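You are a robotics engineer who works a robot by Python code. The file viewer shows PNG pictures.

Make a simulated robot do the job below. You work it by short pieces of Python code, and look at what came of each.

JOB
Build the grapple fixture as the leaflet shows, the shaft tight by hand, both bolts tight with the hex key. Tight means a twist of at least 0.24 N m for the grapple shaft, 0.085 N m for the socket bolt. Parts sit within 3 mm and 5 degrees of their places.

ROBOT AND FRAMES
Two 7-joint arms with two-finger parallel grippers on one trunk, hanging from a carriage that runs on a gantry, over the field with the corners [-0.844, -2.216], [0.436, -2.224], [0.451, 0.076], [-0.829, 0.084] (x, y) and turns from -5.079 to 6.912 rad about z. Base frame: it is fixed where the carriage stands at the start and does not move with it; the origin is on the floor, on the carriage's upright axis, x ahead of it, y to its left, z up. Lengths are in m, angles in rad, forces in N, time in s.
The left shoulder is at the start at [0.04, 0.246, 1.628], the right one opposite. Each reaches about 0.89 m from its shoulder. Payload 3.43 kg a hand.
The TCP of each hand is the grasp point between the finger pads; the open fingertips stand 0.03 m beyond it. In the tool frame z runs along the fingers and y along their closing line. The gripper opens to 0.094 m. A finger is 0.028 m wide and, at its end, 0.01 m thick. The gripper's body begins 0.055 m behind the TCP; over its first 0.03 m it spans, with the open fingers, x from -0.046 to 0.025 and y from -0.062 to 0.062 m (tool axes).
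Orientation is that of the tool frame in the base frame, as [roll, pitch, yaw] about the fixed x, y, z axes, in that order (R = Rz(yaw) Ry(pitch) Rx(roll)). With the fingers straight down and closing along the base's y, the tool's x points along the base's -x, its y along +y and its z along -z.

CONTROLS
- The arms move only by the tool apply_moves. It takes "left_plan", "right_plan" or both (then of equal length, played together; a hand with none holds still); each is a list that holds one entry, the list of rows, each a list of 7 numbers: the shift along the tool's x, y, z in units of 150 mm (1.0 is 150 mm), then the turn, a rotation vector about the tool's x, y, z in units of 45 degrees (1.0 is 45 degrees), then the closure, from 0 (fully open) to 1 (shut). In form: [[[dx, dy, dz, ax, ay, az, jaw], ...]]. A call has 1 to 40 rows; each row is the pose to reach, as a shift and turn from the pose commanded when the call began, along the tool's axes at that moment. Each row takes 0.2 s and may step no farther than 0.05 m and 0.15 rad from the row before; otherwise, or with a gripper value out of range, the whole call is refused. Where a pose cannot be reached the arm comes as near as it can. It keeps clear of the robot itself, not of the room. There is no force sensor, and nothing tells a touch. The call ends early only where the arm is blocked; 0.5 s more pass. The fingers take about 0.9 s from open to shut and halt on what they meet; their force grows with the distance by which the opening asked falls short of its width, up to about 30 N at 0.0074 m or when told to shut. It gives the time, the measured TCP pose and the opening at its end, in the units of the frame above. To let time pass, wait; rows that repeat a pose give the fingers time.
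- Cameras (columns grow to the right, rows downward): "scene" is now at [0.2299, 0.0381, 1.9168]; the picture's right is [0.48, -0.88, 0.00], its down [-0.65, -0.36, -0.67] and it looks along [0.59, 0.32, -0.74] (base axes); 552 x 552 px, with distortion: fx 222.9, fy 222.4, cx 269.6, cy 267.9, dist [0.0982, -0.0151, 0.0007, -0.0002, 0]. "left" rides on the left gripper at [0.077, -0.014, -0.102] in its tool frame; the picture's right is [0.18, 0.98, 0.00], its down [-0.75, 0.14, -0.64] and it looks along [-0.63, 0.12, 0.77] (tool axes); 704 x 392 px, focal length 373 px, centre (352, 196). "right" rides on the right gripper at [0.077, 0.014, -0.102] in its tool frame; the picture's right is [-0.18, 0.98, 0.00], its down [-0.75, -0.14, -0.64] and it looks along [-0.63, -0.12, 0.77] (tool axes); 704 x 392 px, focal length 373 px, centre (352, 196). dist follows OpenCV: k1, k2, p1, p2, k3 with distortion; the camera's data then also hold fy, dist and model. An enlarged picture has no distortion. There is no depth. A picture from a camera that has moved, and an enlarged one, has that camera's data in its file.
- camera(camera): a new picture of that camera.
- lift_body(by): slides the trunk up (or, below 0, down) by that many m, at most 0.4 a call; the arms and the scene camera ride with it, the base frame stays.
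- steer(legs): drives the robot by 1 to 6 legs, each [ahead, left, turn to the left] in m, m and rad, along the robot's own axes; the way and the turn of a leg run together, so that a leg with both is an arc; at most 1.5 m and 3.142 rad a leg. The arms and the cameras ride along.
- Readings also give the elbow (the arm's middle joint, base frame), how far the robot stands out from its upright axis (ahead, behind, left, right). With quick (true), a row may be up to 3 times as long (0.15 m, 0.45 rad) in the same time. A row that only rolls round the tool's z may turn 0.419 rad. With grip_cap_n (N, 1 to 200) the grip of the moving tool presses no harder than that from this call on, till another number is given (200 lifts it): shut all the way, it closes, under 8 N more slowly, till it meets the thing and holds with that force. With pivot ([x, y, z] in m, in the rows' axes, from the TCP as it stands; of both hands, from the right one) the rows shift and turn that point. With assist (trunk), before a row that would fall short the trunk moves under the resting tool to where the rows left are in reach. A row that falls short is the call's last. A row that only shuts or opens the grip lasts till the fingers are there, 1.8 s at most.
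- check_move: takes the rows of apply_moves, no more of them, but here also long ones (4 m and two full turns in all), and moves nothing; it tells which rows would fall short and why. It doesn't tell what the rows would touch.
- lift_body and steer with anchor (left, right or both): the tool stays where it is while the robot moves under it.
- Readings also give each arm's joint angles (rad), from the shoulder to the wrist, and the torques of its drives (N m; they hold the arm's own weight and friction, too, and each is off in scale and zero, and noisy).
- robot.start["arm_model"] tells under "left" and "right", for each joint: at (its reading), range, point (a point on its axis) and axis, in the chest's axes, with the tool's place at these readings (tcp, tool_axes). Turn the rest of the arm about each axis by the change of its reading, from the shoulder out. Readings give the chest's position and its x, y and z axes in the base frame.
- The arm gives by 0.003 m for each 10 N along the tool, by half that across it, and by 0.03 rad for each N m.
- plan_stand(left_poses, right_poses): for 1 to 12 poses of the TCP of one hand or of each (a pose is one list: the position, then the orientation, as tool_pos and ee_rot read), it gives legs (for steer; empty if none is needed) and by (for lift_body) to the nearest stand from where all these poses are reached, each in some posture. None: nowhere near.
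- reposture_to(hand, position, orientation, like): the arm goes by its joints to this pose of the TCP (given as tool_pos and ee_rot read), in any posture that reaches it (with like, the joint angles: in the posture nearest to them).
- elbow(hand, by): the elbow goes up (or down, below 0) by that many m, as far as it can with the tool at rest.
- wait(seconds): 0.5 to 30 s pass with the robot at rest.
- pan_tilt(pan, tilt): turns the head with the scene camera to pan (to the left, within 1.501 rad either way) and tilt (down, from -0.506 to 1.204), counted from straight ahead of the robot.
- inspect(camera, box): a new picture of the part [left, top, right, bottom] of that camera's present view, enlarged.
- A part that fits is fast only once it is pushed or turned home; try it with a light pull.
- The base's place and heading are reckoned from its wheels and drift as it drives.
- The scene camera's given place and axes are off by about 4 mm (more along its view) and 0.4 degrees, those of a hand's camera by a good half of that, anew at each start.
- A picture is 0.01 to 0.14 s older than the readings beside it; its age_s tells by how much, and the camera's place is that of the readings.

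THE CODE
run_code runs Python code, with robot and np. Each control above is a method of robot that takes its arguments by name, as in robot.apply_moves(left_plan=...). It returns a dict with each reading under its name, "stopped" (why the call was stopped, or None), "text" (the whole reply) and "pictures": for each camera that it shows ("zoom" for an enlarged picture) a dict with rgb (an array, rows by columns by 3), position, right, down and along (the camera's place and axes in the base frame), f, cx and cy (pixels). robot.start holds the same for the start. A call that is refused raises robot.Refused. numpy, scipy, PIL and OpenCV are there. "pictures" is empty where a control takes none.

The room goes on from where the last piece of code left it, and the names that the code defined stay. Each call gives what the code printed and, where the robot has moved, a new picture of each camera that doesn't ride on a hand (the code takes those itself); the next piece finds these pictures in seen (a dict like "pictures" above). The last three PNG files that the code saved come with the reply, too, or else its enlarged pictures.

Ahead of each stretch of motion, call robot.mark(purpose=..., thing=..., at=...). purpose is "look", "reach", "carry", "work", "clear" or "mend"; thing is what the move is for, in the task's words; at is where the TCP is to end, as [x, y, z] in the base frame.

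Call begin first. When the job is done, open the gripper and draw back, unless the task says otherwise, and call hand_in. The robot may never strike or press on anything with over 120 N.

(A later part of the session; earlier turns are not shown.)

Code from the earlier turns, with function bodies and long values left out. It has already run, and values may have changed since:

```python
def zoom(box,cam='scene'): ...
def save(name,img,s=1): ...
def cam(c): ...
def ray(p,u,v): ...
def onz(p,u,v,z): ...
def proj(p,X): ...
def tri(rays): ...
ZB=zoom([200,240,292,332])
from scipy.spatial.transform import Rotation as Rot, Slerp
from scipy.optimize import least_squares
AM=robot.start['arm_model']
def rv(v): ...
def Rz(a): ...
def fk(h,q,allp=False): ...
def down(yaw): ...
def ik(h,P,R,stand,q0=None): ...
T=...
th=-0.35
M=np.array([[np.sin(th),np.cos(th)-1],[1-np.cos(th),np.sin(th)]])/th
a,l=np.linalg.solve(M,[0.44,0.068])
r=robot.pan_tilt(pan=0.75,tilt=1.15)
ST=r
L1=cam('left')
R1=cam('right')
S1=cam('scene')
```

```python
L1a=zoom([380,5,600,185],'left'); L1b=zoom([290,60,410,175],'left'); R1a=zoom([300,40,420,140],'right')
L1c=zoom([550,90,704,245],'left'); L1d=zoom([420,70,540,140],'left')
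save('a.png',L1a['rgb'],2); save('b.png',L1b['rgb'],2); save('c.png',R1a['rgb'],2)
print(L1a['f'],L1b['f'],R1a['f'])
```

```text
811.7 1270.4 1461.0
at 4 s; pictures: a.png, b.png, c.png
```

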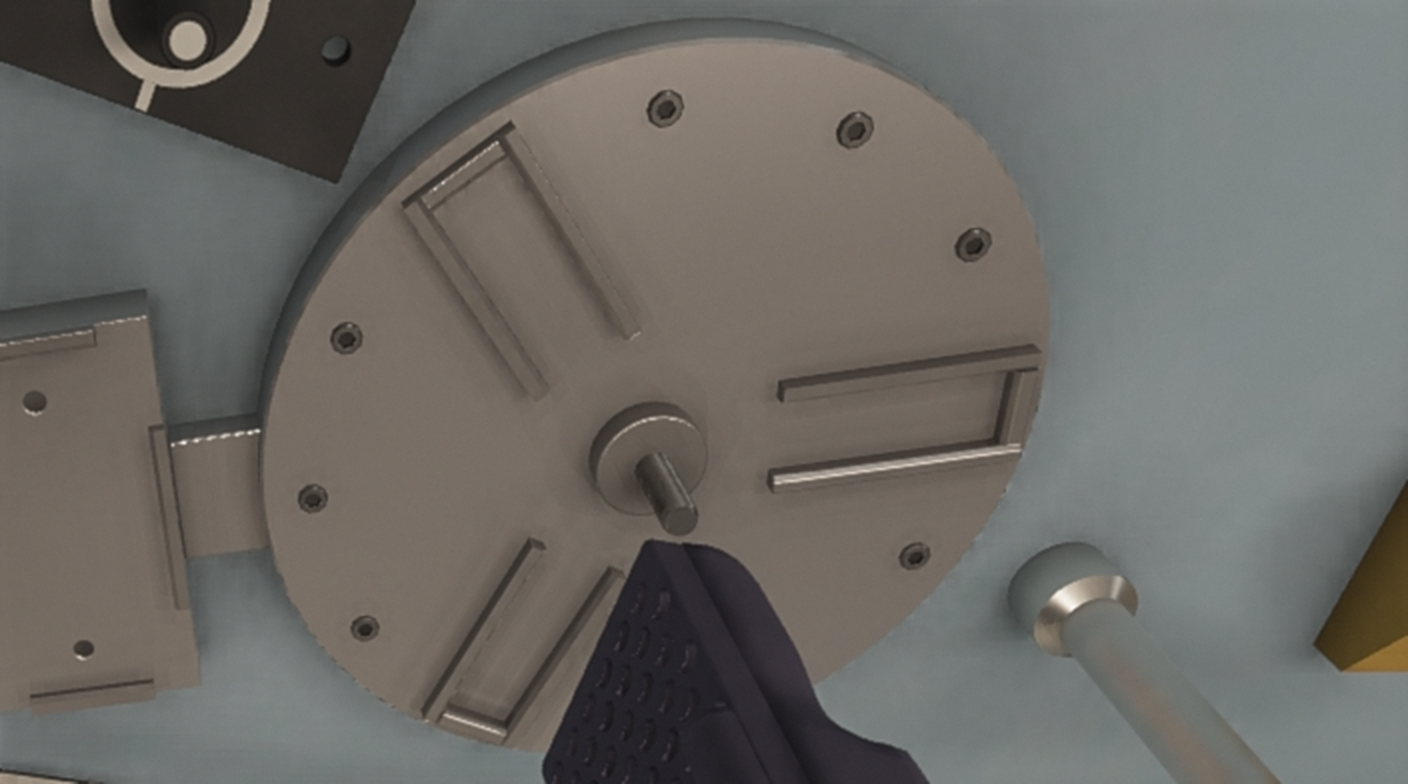

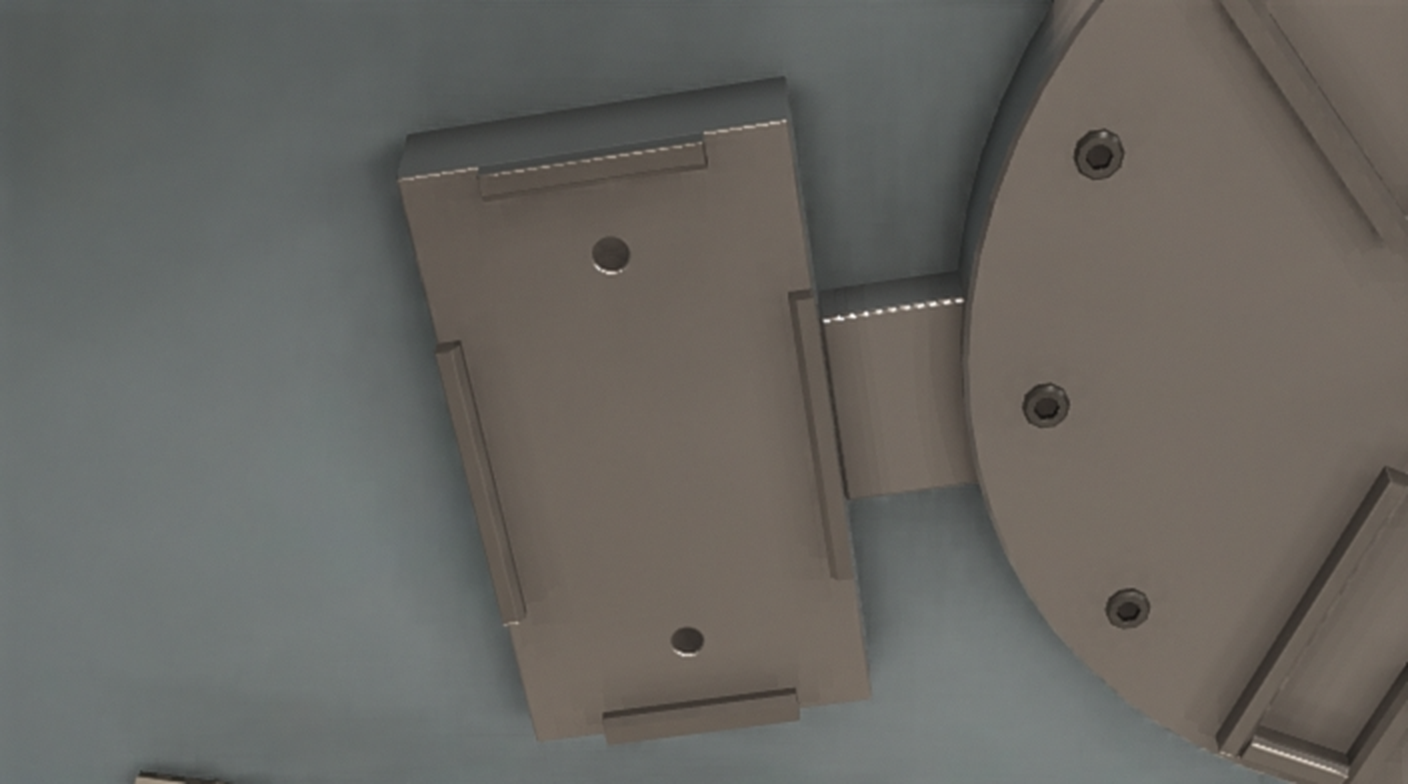

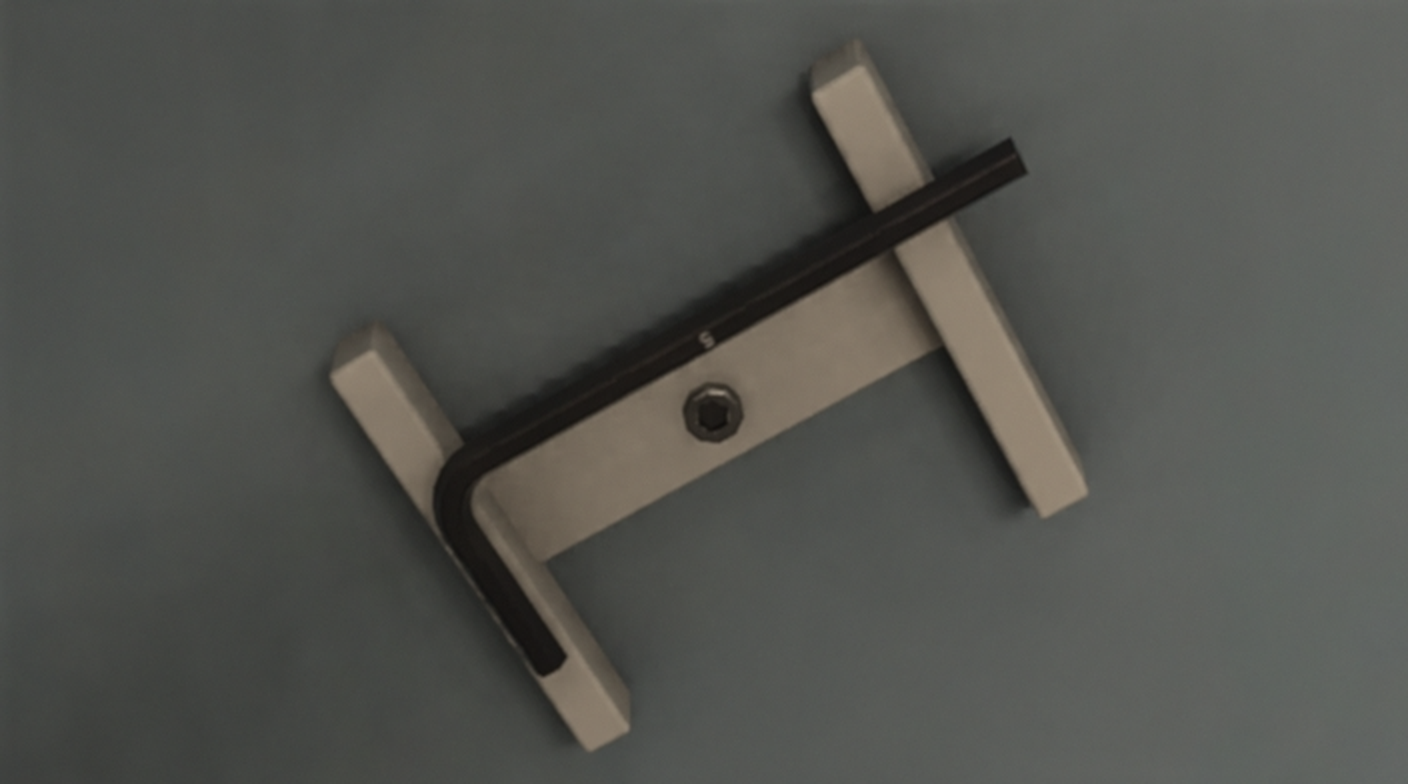

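```python
save('a.png',L1c['rgb'],2); save('b.png',L1d['rgb'],2)
S1a=zoom([138,205,238,295]); save('c.png',S1a['rgb'],2.4)
```

```text
at 4 s; pictures: a.png, b.png, c.png
```

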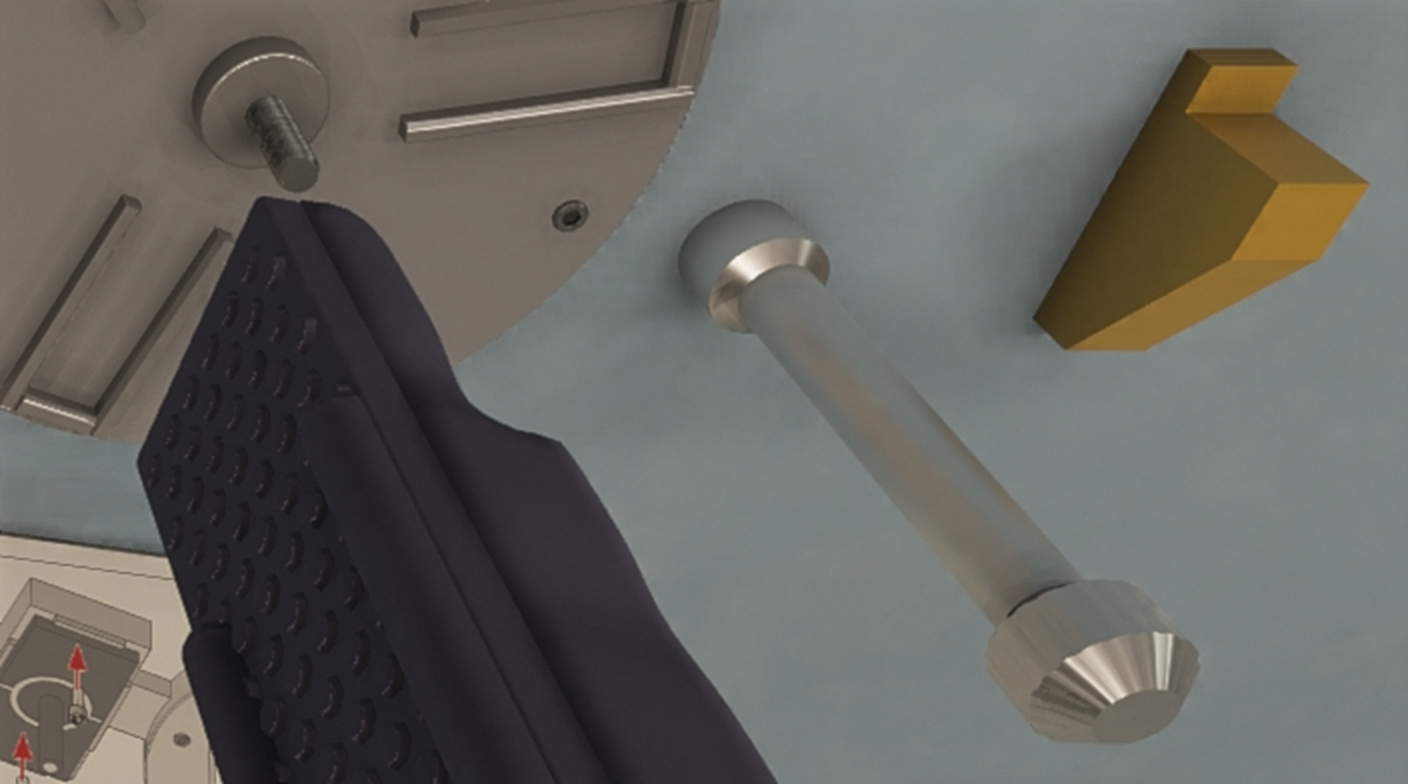

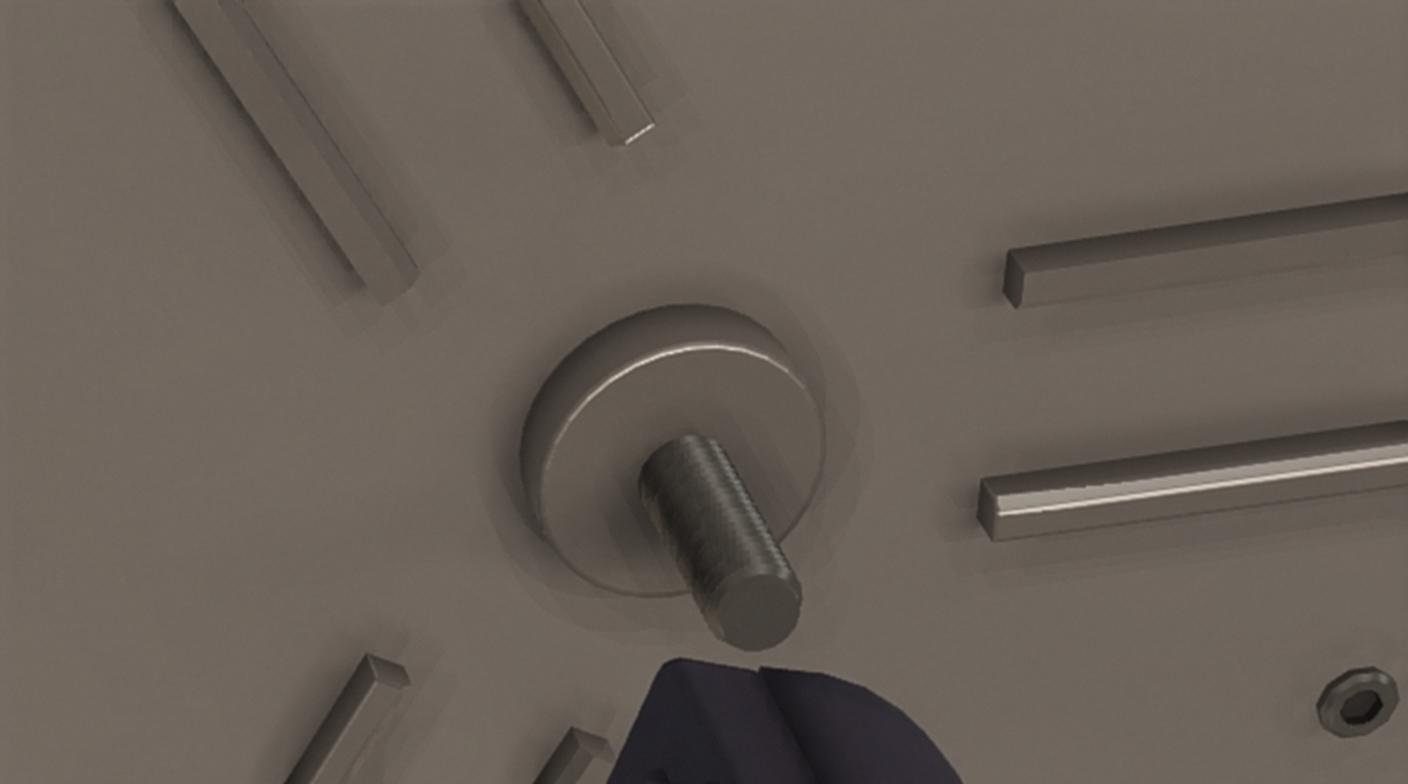

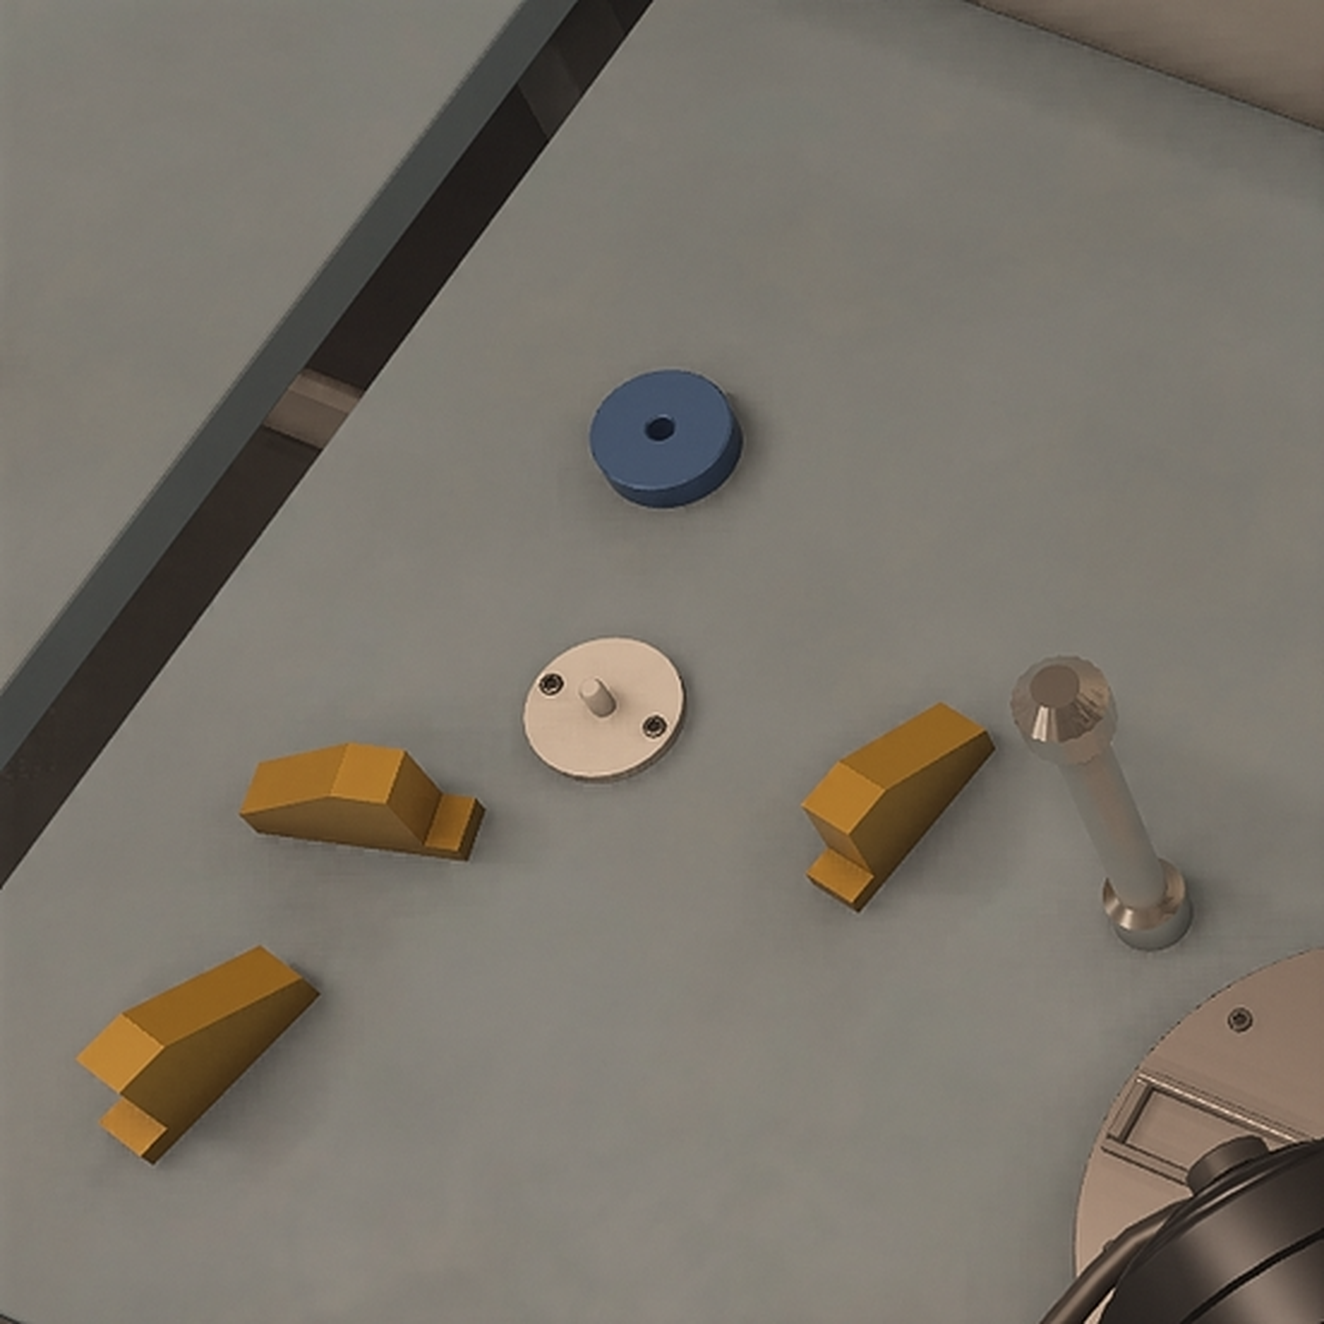

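```python
def T2(*obs):
    return tri([ray(p,u/s,v/s) for p,s,(u,v) in obs])
C={'toeF-':((1212,66),(853,902)),'toeF+':((1297,66),(807,876)),'botF-':((1187,50),(859,912)),'root-':((1188,114),(873,877)),'root+':((1274,114),(827,851)),
'topF-':((1279,183),(850,835)),'topF+':((1368,183),(802,806)),'topB-':((1231,261),(886,789)),'topB+':((1316,261),(838,762)),'tail-':((1066,350),(988,732)),'tail+':((1146,350),(941,702)),'tailbot-':((1034,319),(996,747)),
'shafttop':((1139,716),(1054,684)),'screw':((570,215),(1240,1020))}
for n,(a,b) in C.items():
    X,e=T2((L1c,2,a),(S1a,2.4,b)); print(n,X.round(4),np.round(e,4))
# with the first scene view
for n,a,b in [('studtop',(L1d,2,(758,612)),(ZB,2,(1057,657))),('shafttop',(L1c,2,(1139,716)),(ZB,2,(875,262))),('screw',(L1c,2,(570,215)),(ZB,2,(941,567))),('botF-',(L1c,2,(1187,50)),(ZB,2,(655,486))),('topF-',(L1c,2,(1279,183)),(ZB,2,(667,415)))]:
    X,e=T2(a,b); print(n,X.round(4),np.round(e,4))
```

```text
toeF- [0.9411 0.5187 0.8673] [0.0036 0.0036]
toeF+ [0.9438 0.539  0.8681] [0.004 0.004]
botF- [0.9414 0.519  0.8577] [0.0038 0.0038]
root- [0.9519 0.5152 0.8706] [0.0038 0.0038]
root+ [0.9544 0.5353 0.8719] [0.004 0.004]
topF- [0.9532 0.5158 0.9035] [0.0035 0.0035]
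topF+ [0.9572 0.5379 0.9024] [0.0038 0.0038]
topB- [0.9741 0.5126 0.9039] [0.0037 0.0037]
topB+ [0.9774 0.5338 0.9035] [0.0043 0.0043]
tail- [1.0179 0.5024 0.8772] [0.0033 0.0033]
tail+ [1.0233 0.5257 0.8749] [0.0034 0.0034]
tailbot- [1.02   0.5045 0.8594] [0.0034 0.0034]
shafttop [0.983  0.4184 1.0355] [0.0032 0.0032]
screw [0.9478 0.3606 0.8853] [0.0032 0.0032]
studtop [0.9838 0.3182 0.7883] [0.0019 0.0019]
shafttop [0.9854 0.4221 1.0288] [0.0052 0.0052]
screw [0.9842 0.3842 0.8251] [0.004 0.004]
botF- [0.958  0.5378 0.8276] [0.0037 0.0037]
topF- [0.9673 0.5324 0.879 ] [0.0046 0.0046]
at 4 s; pictures: none, as the robot has not moved
```

```python
from scipy.interpolate import PchipInterpolator, CubicSpline
def eul(e): return Rot.from_euler('xyz',e).as_matrix()
CMD={}
for h in ('left','right'):
    CMD[h]=[np.array([0.4397,0.067,1.628])+Rz(-0.351)@np.array(AM[h]['tcp']), down(-0.351), 0.0]
LOG=[]
def jaw(gap): return float(np.clip(1-gap/0.094,0,1))
def path(h,wps,v=0.045,w=0.13,n=None,ease=True):
    """wps: list of (P,R,jaw); smooth path through them from the commanded pose"""
    P0,R0,j0=CMD[h]
    Ps=[P0];Rs=[R0];js=[j0]
    for P,R,j in wps:
        Ps.append(np.array(P,float) if P is not None else Ps[-1]); Rs.append(R if R is not None else Rs[-1]); js.append(j if j is not None else js[-1])
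    Ps=np.array(Ps)
    seg=[max(np.linalg.norm(Ps[i+1]-Ps[i])/v,np.linalg.norm(Rot.from_matrix(Rs[i].T@Rs[i+1]).as_rotvec())/w,0.3) for i in range(len(Ps)-1)]
    s=np.r_[0,np.cumsum(seg)]
    fP=PchipInterpolator(s,Ps) if len(s)>2 else (lambda t: np.array([np.interp(t,s,Ps[:,k]) for k in range(3)]).T)
    fR=Slerp(s,Rot.from_matrix(np.array(Rs)))
    N=n or max(1,int(np.ceil(s[-1]))+(1 if ease else 0))
    while True:
        if ease and N>2:
            wt=np.ones(N); wt[0]=0.55; wt[-1]=0.35
            if N>4: wt[-2]=0.75
        else: wt=np.ones(N)
        t=np.minimum(np.cumsum(wt)/wt.sum()*s[-1],s[-1])
        PP=fP(t); RR=fR(t).as_matrix(); JJ=np.interp(t,s,js)
        dP=np.linalg.norm(np.diff(np.vstack([P0,PP]),axis=0),axis=1).max()
        Ra=[R0]+list(RR); dR=max(np.linalg.norm(Rot.from_matrix(Ra[i].T@Ra[i+1]).as_rotvec()) for i in range(N))
        if (dP<=0.0495 and dR<=0.148) or n: break
        N+=1
    return [(PP[i],RR[i],float(JJ[i])) for i in range(N)]
def rows(h,poses):
    P0,R0,_=CMD[h]
    return [[float(x) for x in np.r_[R0.T@(P-P0)/0.15,Rot.from_matrix(R0.T@R).as_rotvec()/(np.pi/4),np.clip(j,0,1)]] for P,R,j in poses]
def report(r,hs=('left','right')):
    for h in hs:
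        P=np.array(r[h+'_tool_pos']);R=eul(r[h+'_ee_rot'])
        print(h,'cmd',CMD[h][0].round(4),'read-cmd mm',((P-CMD[h][0])*1000).round(1),'mrad',(Rot.from_matrix(R@CMD[h][1].T).as_rotvec()*1000).round(0),'gap',r[h+'_finger_gap'],'\n   q',r[h+'_joint angles'],'tau',r[h+'_joint torques'],'elbow',r[h+'_elbow'])
    print('t',r['time_s'],'stopped',r['stopped'],'chest',r['chest position'])
def play(left=None,right=None,check=False,quiet=False,**kw):
    global ST
    pl={h:p for h,p in (('left',left),('right',right)) if p}
    N=max(len(p) for p in pl.values())
    pl={h:p+[p[-1]]*(N-len(p)) for h,p in pl.items()}
    args={h+'_plan':[rows(h,p)] for h,p in pl.items()}
    if check:
        print(N,'rows:',robot.check_move(**args)['text']); return
    r=robot.apply_moves(**args,**kw); ST=r
    for h,p in pl.items(): CMD[h]=[p[-1][0].copy(),p[-1][1].copy(),p[-1][2]]
    LOG.append(({h:[CMD[h][0].copy(),CMD[h][1].copy()] for h in CMD},{k:v for k,v in r.items() if k!='pictures'}))
    if r['stopped']: print('STOPPED',r['text'])
    if not quiet: report(r,list(pl))
    return r
Hh=0.862
for n,uv,dz in [('A toe',(123,1137),0.008),('A tail',(281,962),0.015),('A top',(121,1054),0.043),('B toe',(467,823),0.008),('B tail',(250,789),0.015),('B top',(368,772),0.043),('hub',(660,428),0.014),('C top',(844,798),0.043)]:
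    print(n,onz(S1a,uv[0]/2.4,uv[1]/2.4,Hh+dz).round(4))
pl=path('left',[([0.77,0.70,1.21],down(-0.17),jaw(0.05))])
pr=path('right',[(CMD['right'][0]+[0,0,0.08],None,None)],n=len(pl))
play(pl,pr,check=True)
```

```text
A toe [0.7577 0.7127 0.87  ]
A tail [0.835 0.695 0.877]
A top [0.779  0.7082 0.905 ]
B toe [0.9104 0.6679 0.87  ]
B tail [0.8892 0.7451 0.877 ]
B top [0.9048 0.6904 0.905 ]
hub [1.0844 0.6883 0.876 ]
C top [0.9624 0.5271 0.905 ]
14 rows: left hand would fall short: row 1, 2, 3, 4, 5, 6, 7, 8, 9, 10, 11, 12, 13, 14 (row 1: the arm would meet the robot's body; short by 0.019 m and 0.0 rad; another posture of the arm reaches the last pose; with assist the robot looks for a place from which the rows are in reach)
at 4 s; pictures: scene
```

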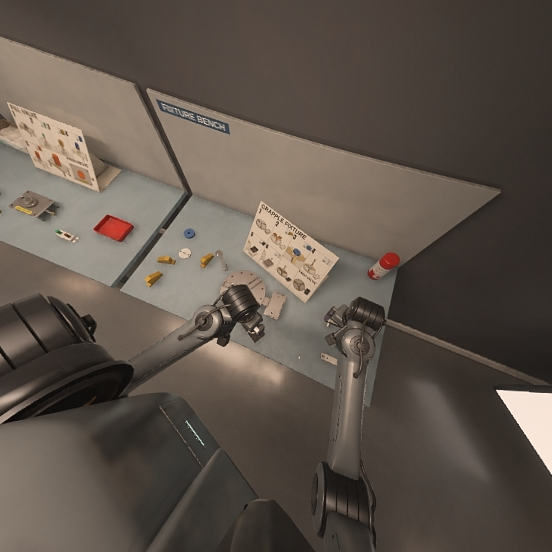

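```python
for via in ([[0.84,0.27,1.2],[0.86,0.5,1.2]],[[0.81,0.25,1.2],[0.84,0.5,1.2]]):
    pl=path('left',[(via[0],down(-0.31),None),(via[1],down(-0.26),None),([0.79,0.705,1.2],down(-0.22),jaw(0.05))])
    pr=path('right',[(CMD['right'][0]+[0,0,0.08],None,None)],n=len(pl))
    play(pl,pr,check=True)
```

```text
15 rows: left hand would fall short: row 1, 2, 3, 4, 5, 6, 7, 8, 9, 10, 11, 12, 13, 14, 15 (row 1: the arm would meet the robot's body; short by 0.024 m and 0.0 rad; another posture of the arm reaches the last pose; with assist the robot looks for a place from which the rows are in reach)
14 rows: left hand would fall short: row 1, 2, 3, 4, 5, 6, 7, 8, 9, 10, 11, 12, 13, 14 (row 1: the arm would meet the robot's body; short by 0.024 m and 0.0 rad; another posture of the arm reaches the last pose; with assist the robot looks for a place from which the rows are in reach)
at 4 s; pictures: scene
```

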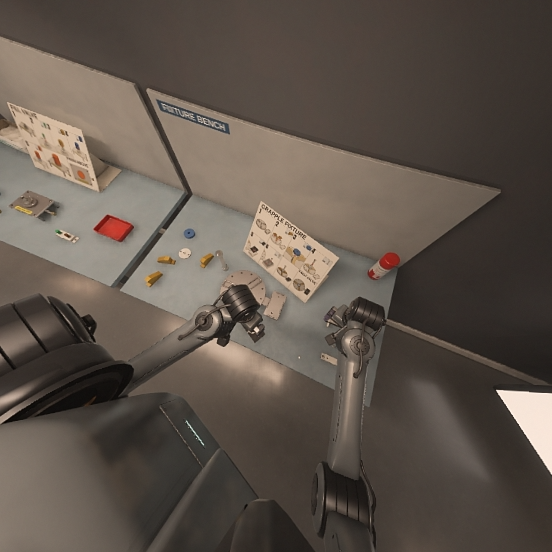

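```python
P0=CMD['left'][0]
for d in ([0,0,0],[0.02,0,0],[-0.02,0,0],[0,0.02,0],[0,-0.02,0],[0,0,0.02],[0,0,-0.02],[0.02,0.02,-0.02]):
    print(d,end=' '); play([(P0+d,CMD['left'][1],0.0)],check=True)
print('right only'); play(right=pr,check=True)
print('left only'); play(left=pl,check=True)
```

```text
[0, 0, 0] 1 rows: every row is in reach
[0.02, 0, 0] 1 rows: left hand would fall short: row 1 (row 1: the arm would meet the robot's body; short by 0.018 m and 0.0 rad; another posture of the arm reaches the last pose; with assist the robot looks for a place from which the rows are in reach)
[-0.02, 0, 0] 1 rows: every row is in reach
[0, 0.02, 0] 1 rows: left hand would fall short: row 1 (row 1: the arm would meet the robot's body; short by 0.015 m and 0.0 rad; another posture of the arm reaches the last pose; with assist the robot looks for a place from which the rows are in reach)
[0, -0.02, 0] 1 rows: every row is in reach
[0, 0, 0.02] 1 rows: left hand would fall short: row 1 (row 1: the arm would meet the robot's body; short by 0.018 m and 0.0 rad; the last pose is in reach with the trunk moved by -0.05 m; with assist the robot looks for a place from which the rows are in reach)
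[0, 0, -0.02] 1 rows: every row is in reach
[0.02, 0.02, -0.02] 1 rows: every row is in reach
right only
14 rows: every row is in reach
left only
14 rows: left hand would fall short: row 1, 2, 3, 4, 5, 6, 7, 8, 9, 10, 11, 12, 13, 14 (row 1: the arm would meet the robot's body; short by 0.024 m and 0.0 rad; another posture of the arm reaches the last pose; with assist the robot looks for a place from which the rows are in reach)
at 4 s; pictures: scene
```

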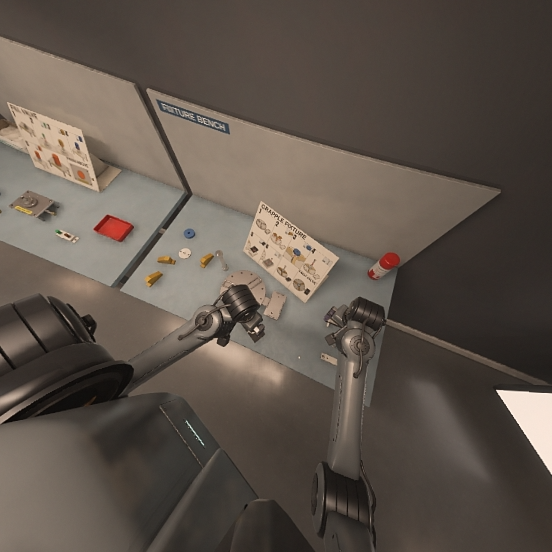

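```python
pl=path('left',[([0.775,0.26,1.163],down(-0.32),None),([0.785,0.5,1.165],down(-0.27),None),([0.775,0.708,1.175],down(-0.225),jaw(0.05))])
pr=path('right',[(CMD['right'][0]+[0,0,0.08],None,None)],n=len(pl))
play(pl,pr,check=True)
for P,R,j in pl: print(P.round(3),end=' ')
```

```text
14 rows: every row is in reach
[0.756 0.173 1.186] [0.768 0.215 1.17 ] [0.775 0.257 1.163] [0.778 0.301 1.163] [0.781 0.345 1.163] [0.783 0.39  1.164] [0.784 0.435 1.164] [0.785 0.48  1.165] [0.785 0.525 1.166] [0.784 0.57  1.167] [0.782 0.614 1.169] [0.779 0.659 1.172] [0.776 0.692 1.174] [0.775 0.708 1.175]
at 4 s; pictures: scene
```

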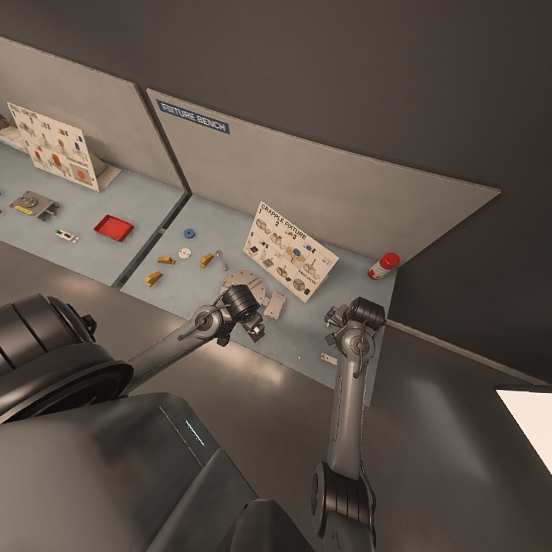

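```python
S1b=zoom([250,275,342,367])
robot.mark(purpose='reach',thing='ramp',at=[0.785,0.706,0.9])
play(pl,pr)
L2=cam('left'); S2=cam('scene'); R2=cam('right')
save('a.png',L2['rgb'],2); save('b.png',S2['rgb'],2)
```

```text
left cmd [0.775 0.708 1.175] read-cmd mm [-1.9  2.6  1.4] mrad [-3.  1. -3.] gap 0.0502 
   q [-0.009, 0.271, 1.375, 1.55, 0.246, -1.824, -1.497] tau [1.39, 15.81, 0.72, 9.14, 0.02, 0.01, 0.04] elbow [0.6022, 0.4018, 1.3117]
right cmd [ 0.8558 -0.1367  1.2286] read-cmd mm [-1.   0.9 -1. ] mrad [0. 2. 0.] gap 0.094 
   q [0.262, -0.075, -0.489, 1.695, 0.15, -1.963, 0.353] tau [13.52, -7.76, -0.34, 8.37, 0.08, -0.1, -0.12] elbow [0.5129, -0.177, 1.3063]
t 7.9 stopped None chest [0.438, 0.0686, 1.6262]
at 8 s; pictures: scene, a.png, b.png
```

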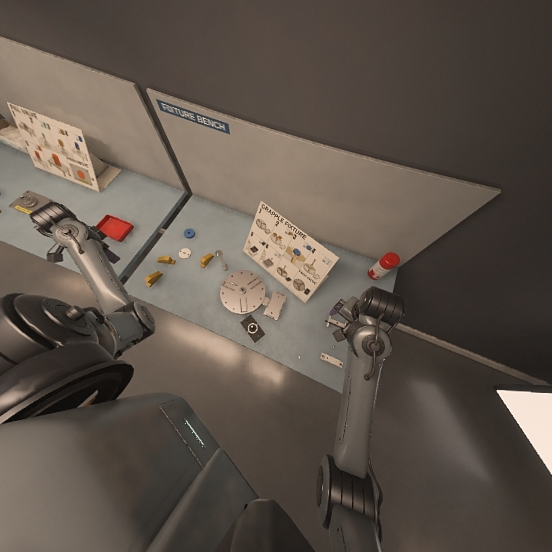

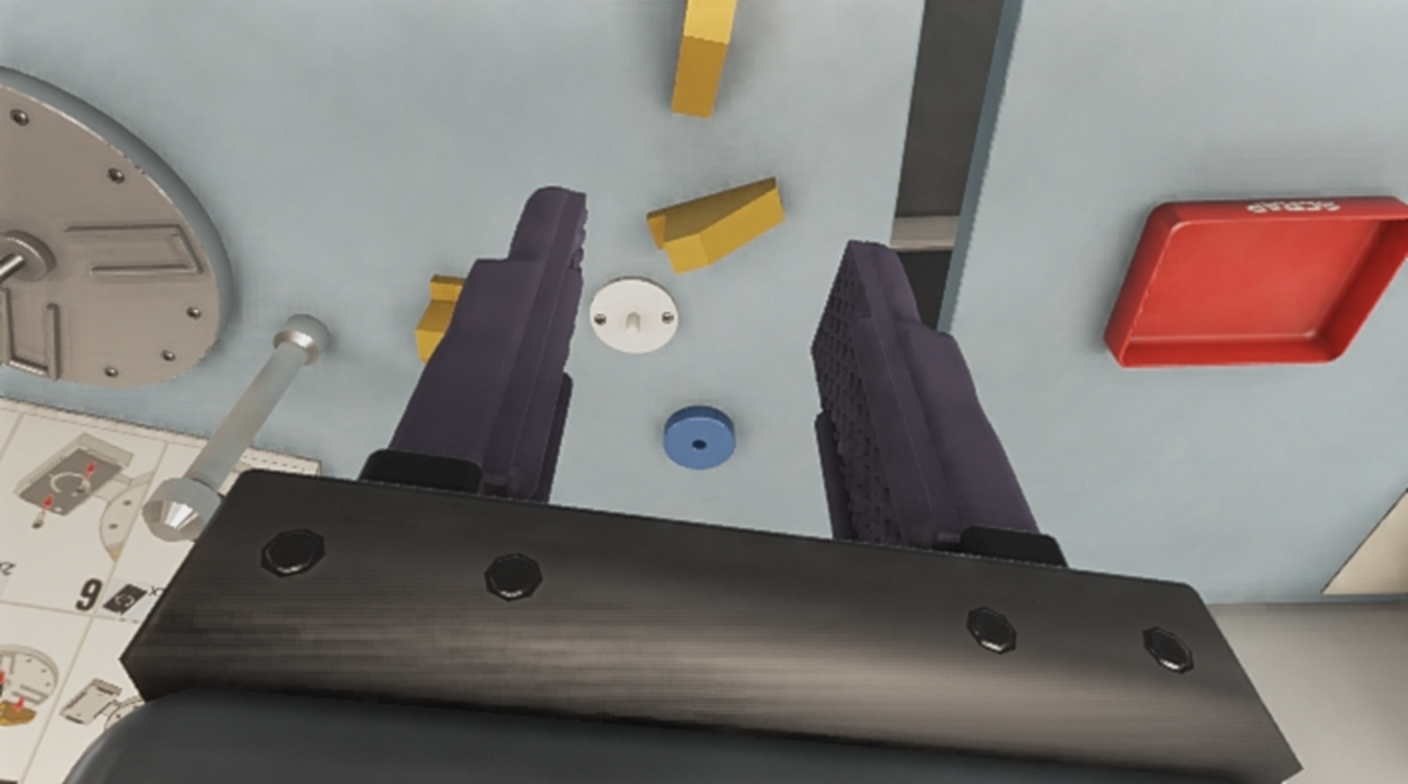

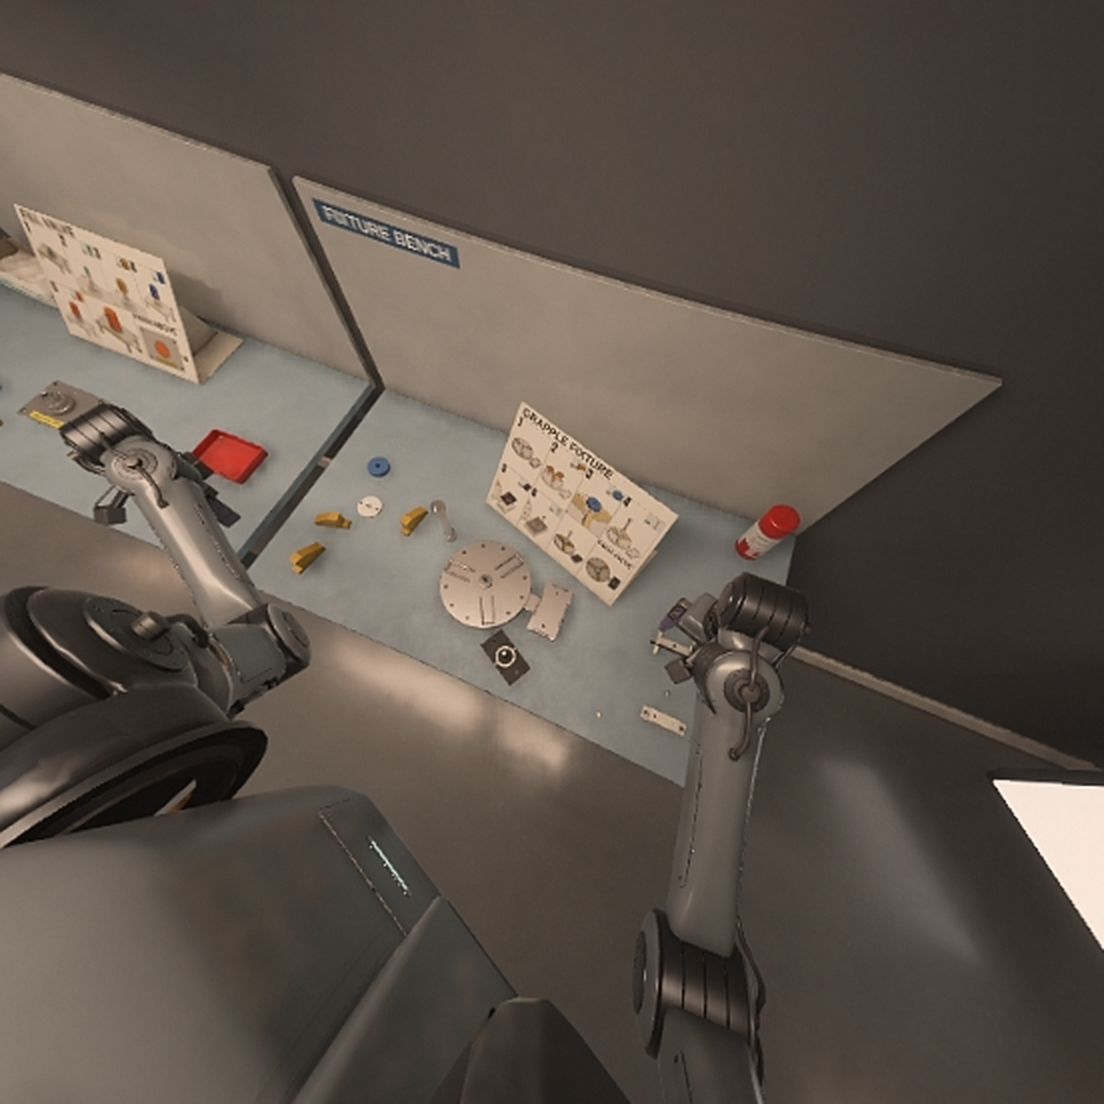

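```python
L2a=zoom([0,25,200,280],'left'); L2b=zoom([270,0,440,100],'left'); L2c=zoom([270,80,440,245],'left'); L2d=zoom([130,110,280,200],'left')
S2a=zoom([212,262,304,354])
robot.mark(purpose='reach',thing='ramp',at=[0.785,0.706,0.9])
def lift(by,**kw):
    global ST
    r=robot.lift_body(by=by,**kw); ST=r
    an=kw.get('anchor')
    for h in CMD:
        if an not in (h,'both'): CMD[h][0]=CMD[h][0]+[0,0,by]
    LOG.append(({h:[CMD[h][0].copy(),CMD[h][1].copy()] for h in CMD},{k:v for k,v in r.items() if k!='pictures'}))
    report(r); return r
lift(-0.17)
L3=cam('left'); S3=cam('scene'); R3=cam('right')
save('a.png',L3['rgb'],2); save('b.png',L2a['rgb'],2); save('c.png',L2c['rgb'],2)
```

```text
left cmd [0.775 0.708 1.005] read-cmd mm [-2.6  3.6  1.4] mrad [-0.  1. -3.] gap 0.0502 
   q [-0.014, 0.269, 1.368, 1.545, 0.274, -1.817, -1.518] tau [2.36, 15.59, 1.11, 8.77, -0.09, -0.01, 0.0] elbow [0.6012, 0.395, 1.1393]
right cmd [ 0.8558 -0.1367  1.0586] read-cmd mm [-1.   1.8  0.4] mrad [0. 2. 0.] gap 0.094 
   q [0.257, -0.082, -0.476, 1.693, 0.12, -1.96, 0.37] tau [12.56, -8.33, -0.54, 8.43, 0.02, 0.01, -0.1] elbow [0.5095, -0.1737, 1.1407]
t 10.5 stopped None chest [0.4389, 0.0683, 1.4595]
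at 11 s; pictures: scene, a.png, b.png, c.png
```

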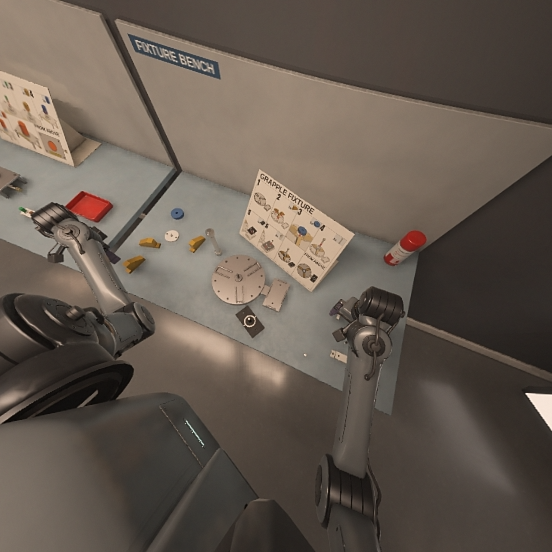

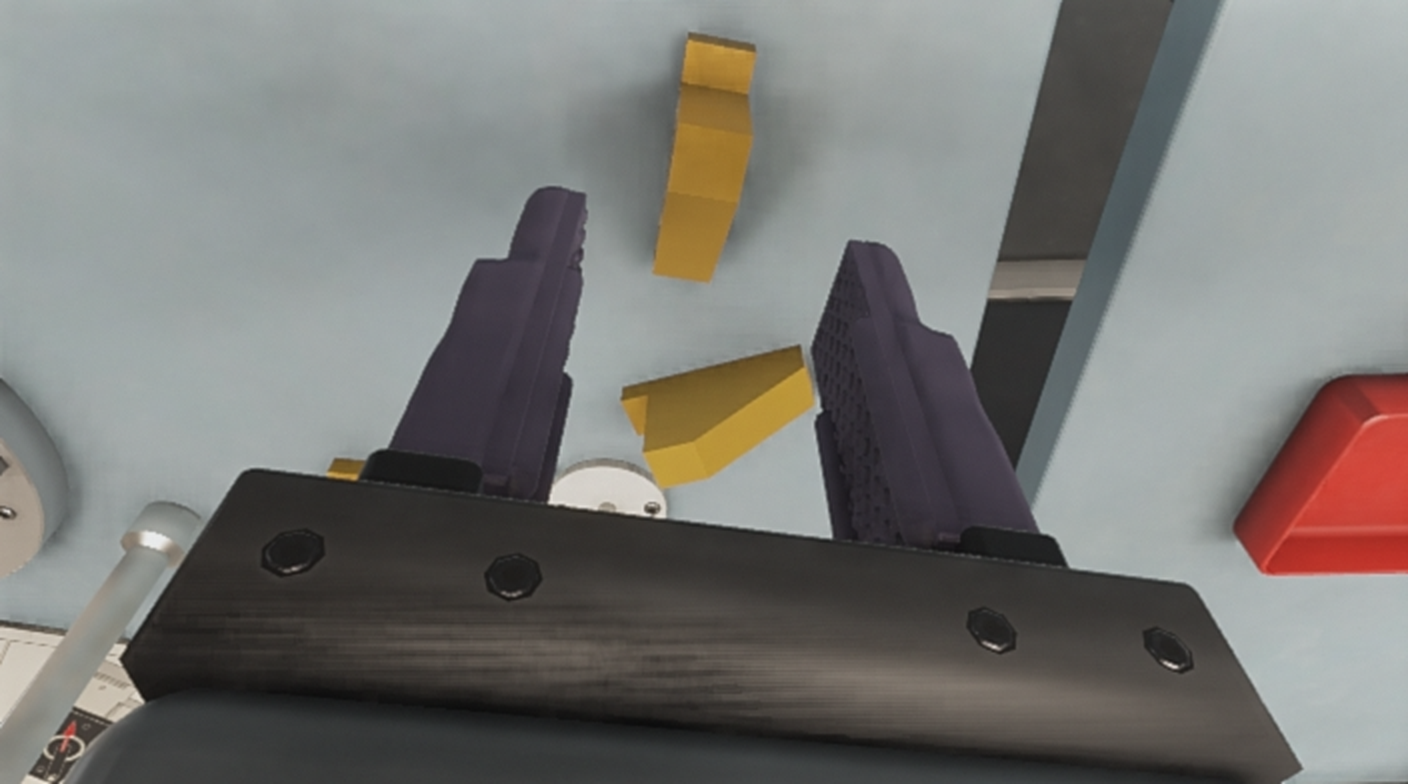

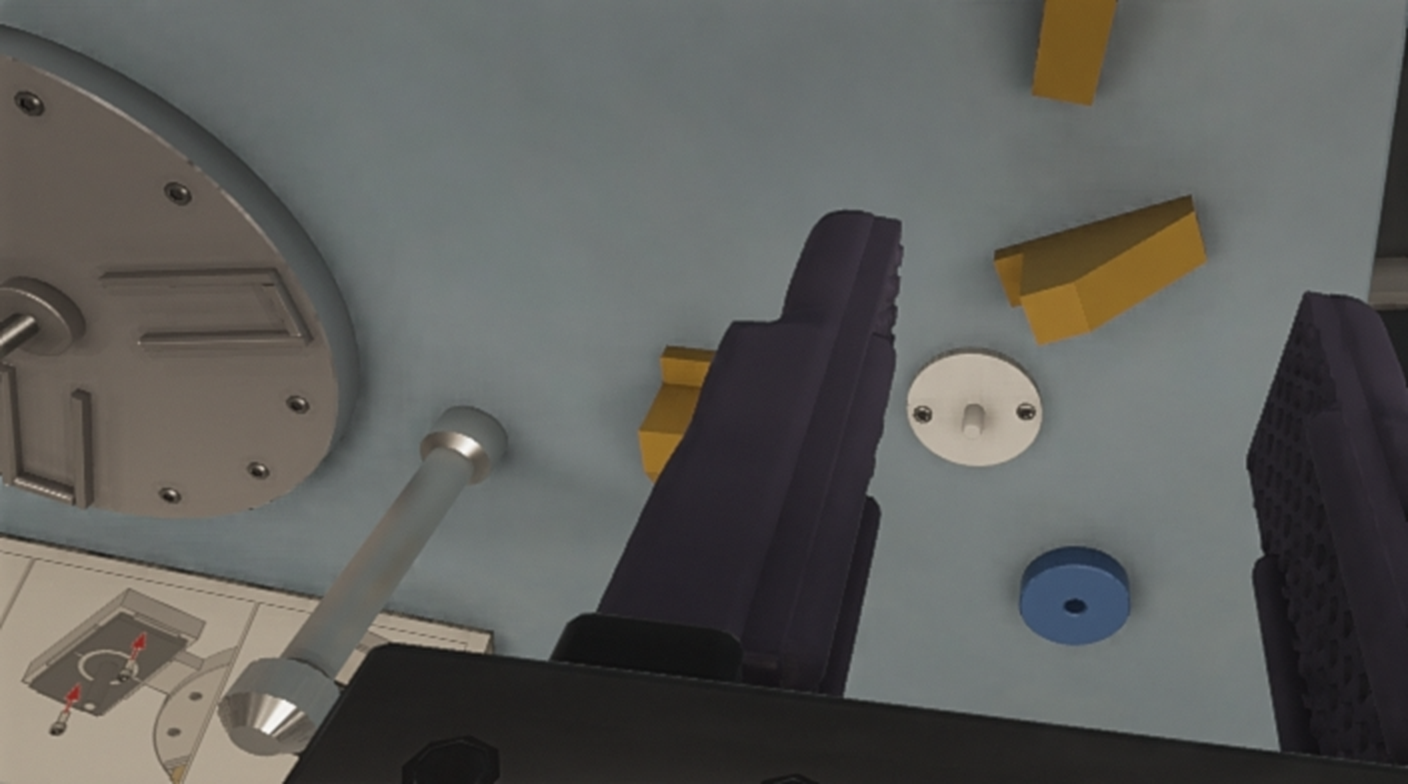

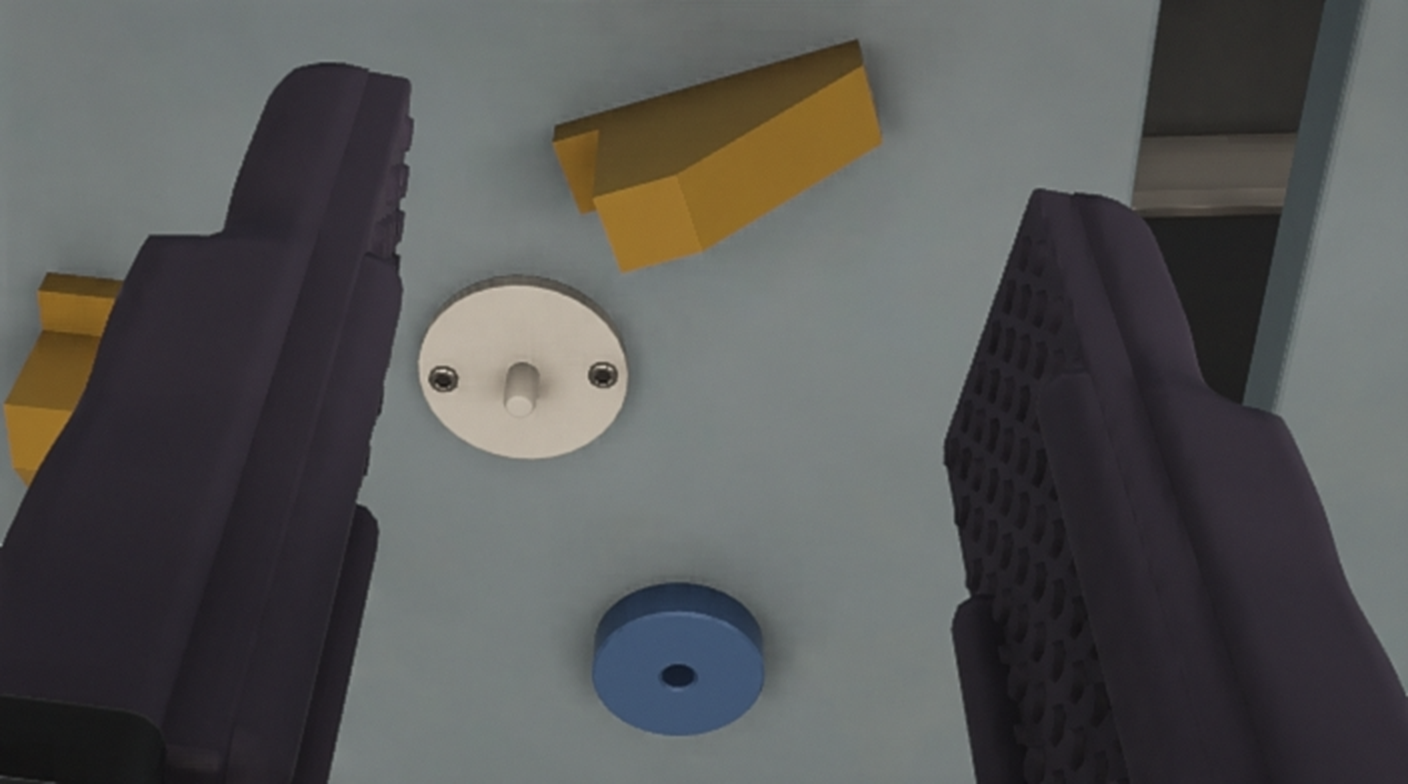

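```python
L3a=zoom([300,8,410,148],'left'); L3b=zoom([300,165,420,262],'left')
S3a=zoom([205,245,297,337]); S3b=zoom([118,195,228,285])
save('a.png',L3a['rgb'],2); save('b.png',S3a['rgb'],2.4); save('c.png',S3b['rgb'],2.4)
```

```text
at 11 s; pictures: a.png, b.png, c.png
```

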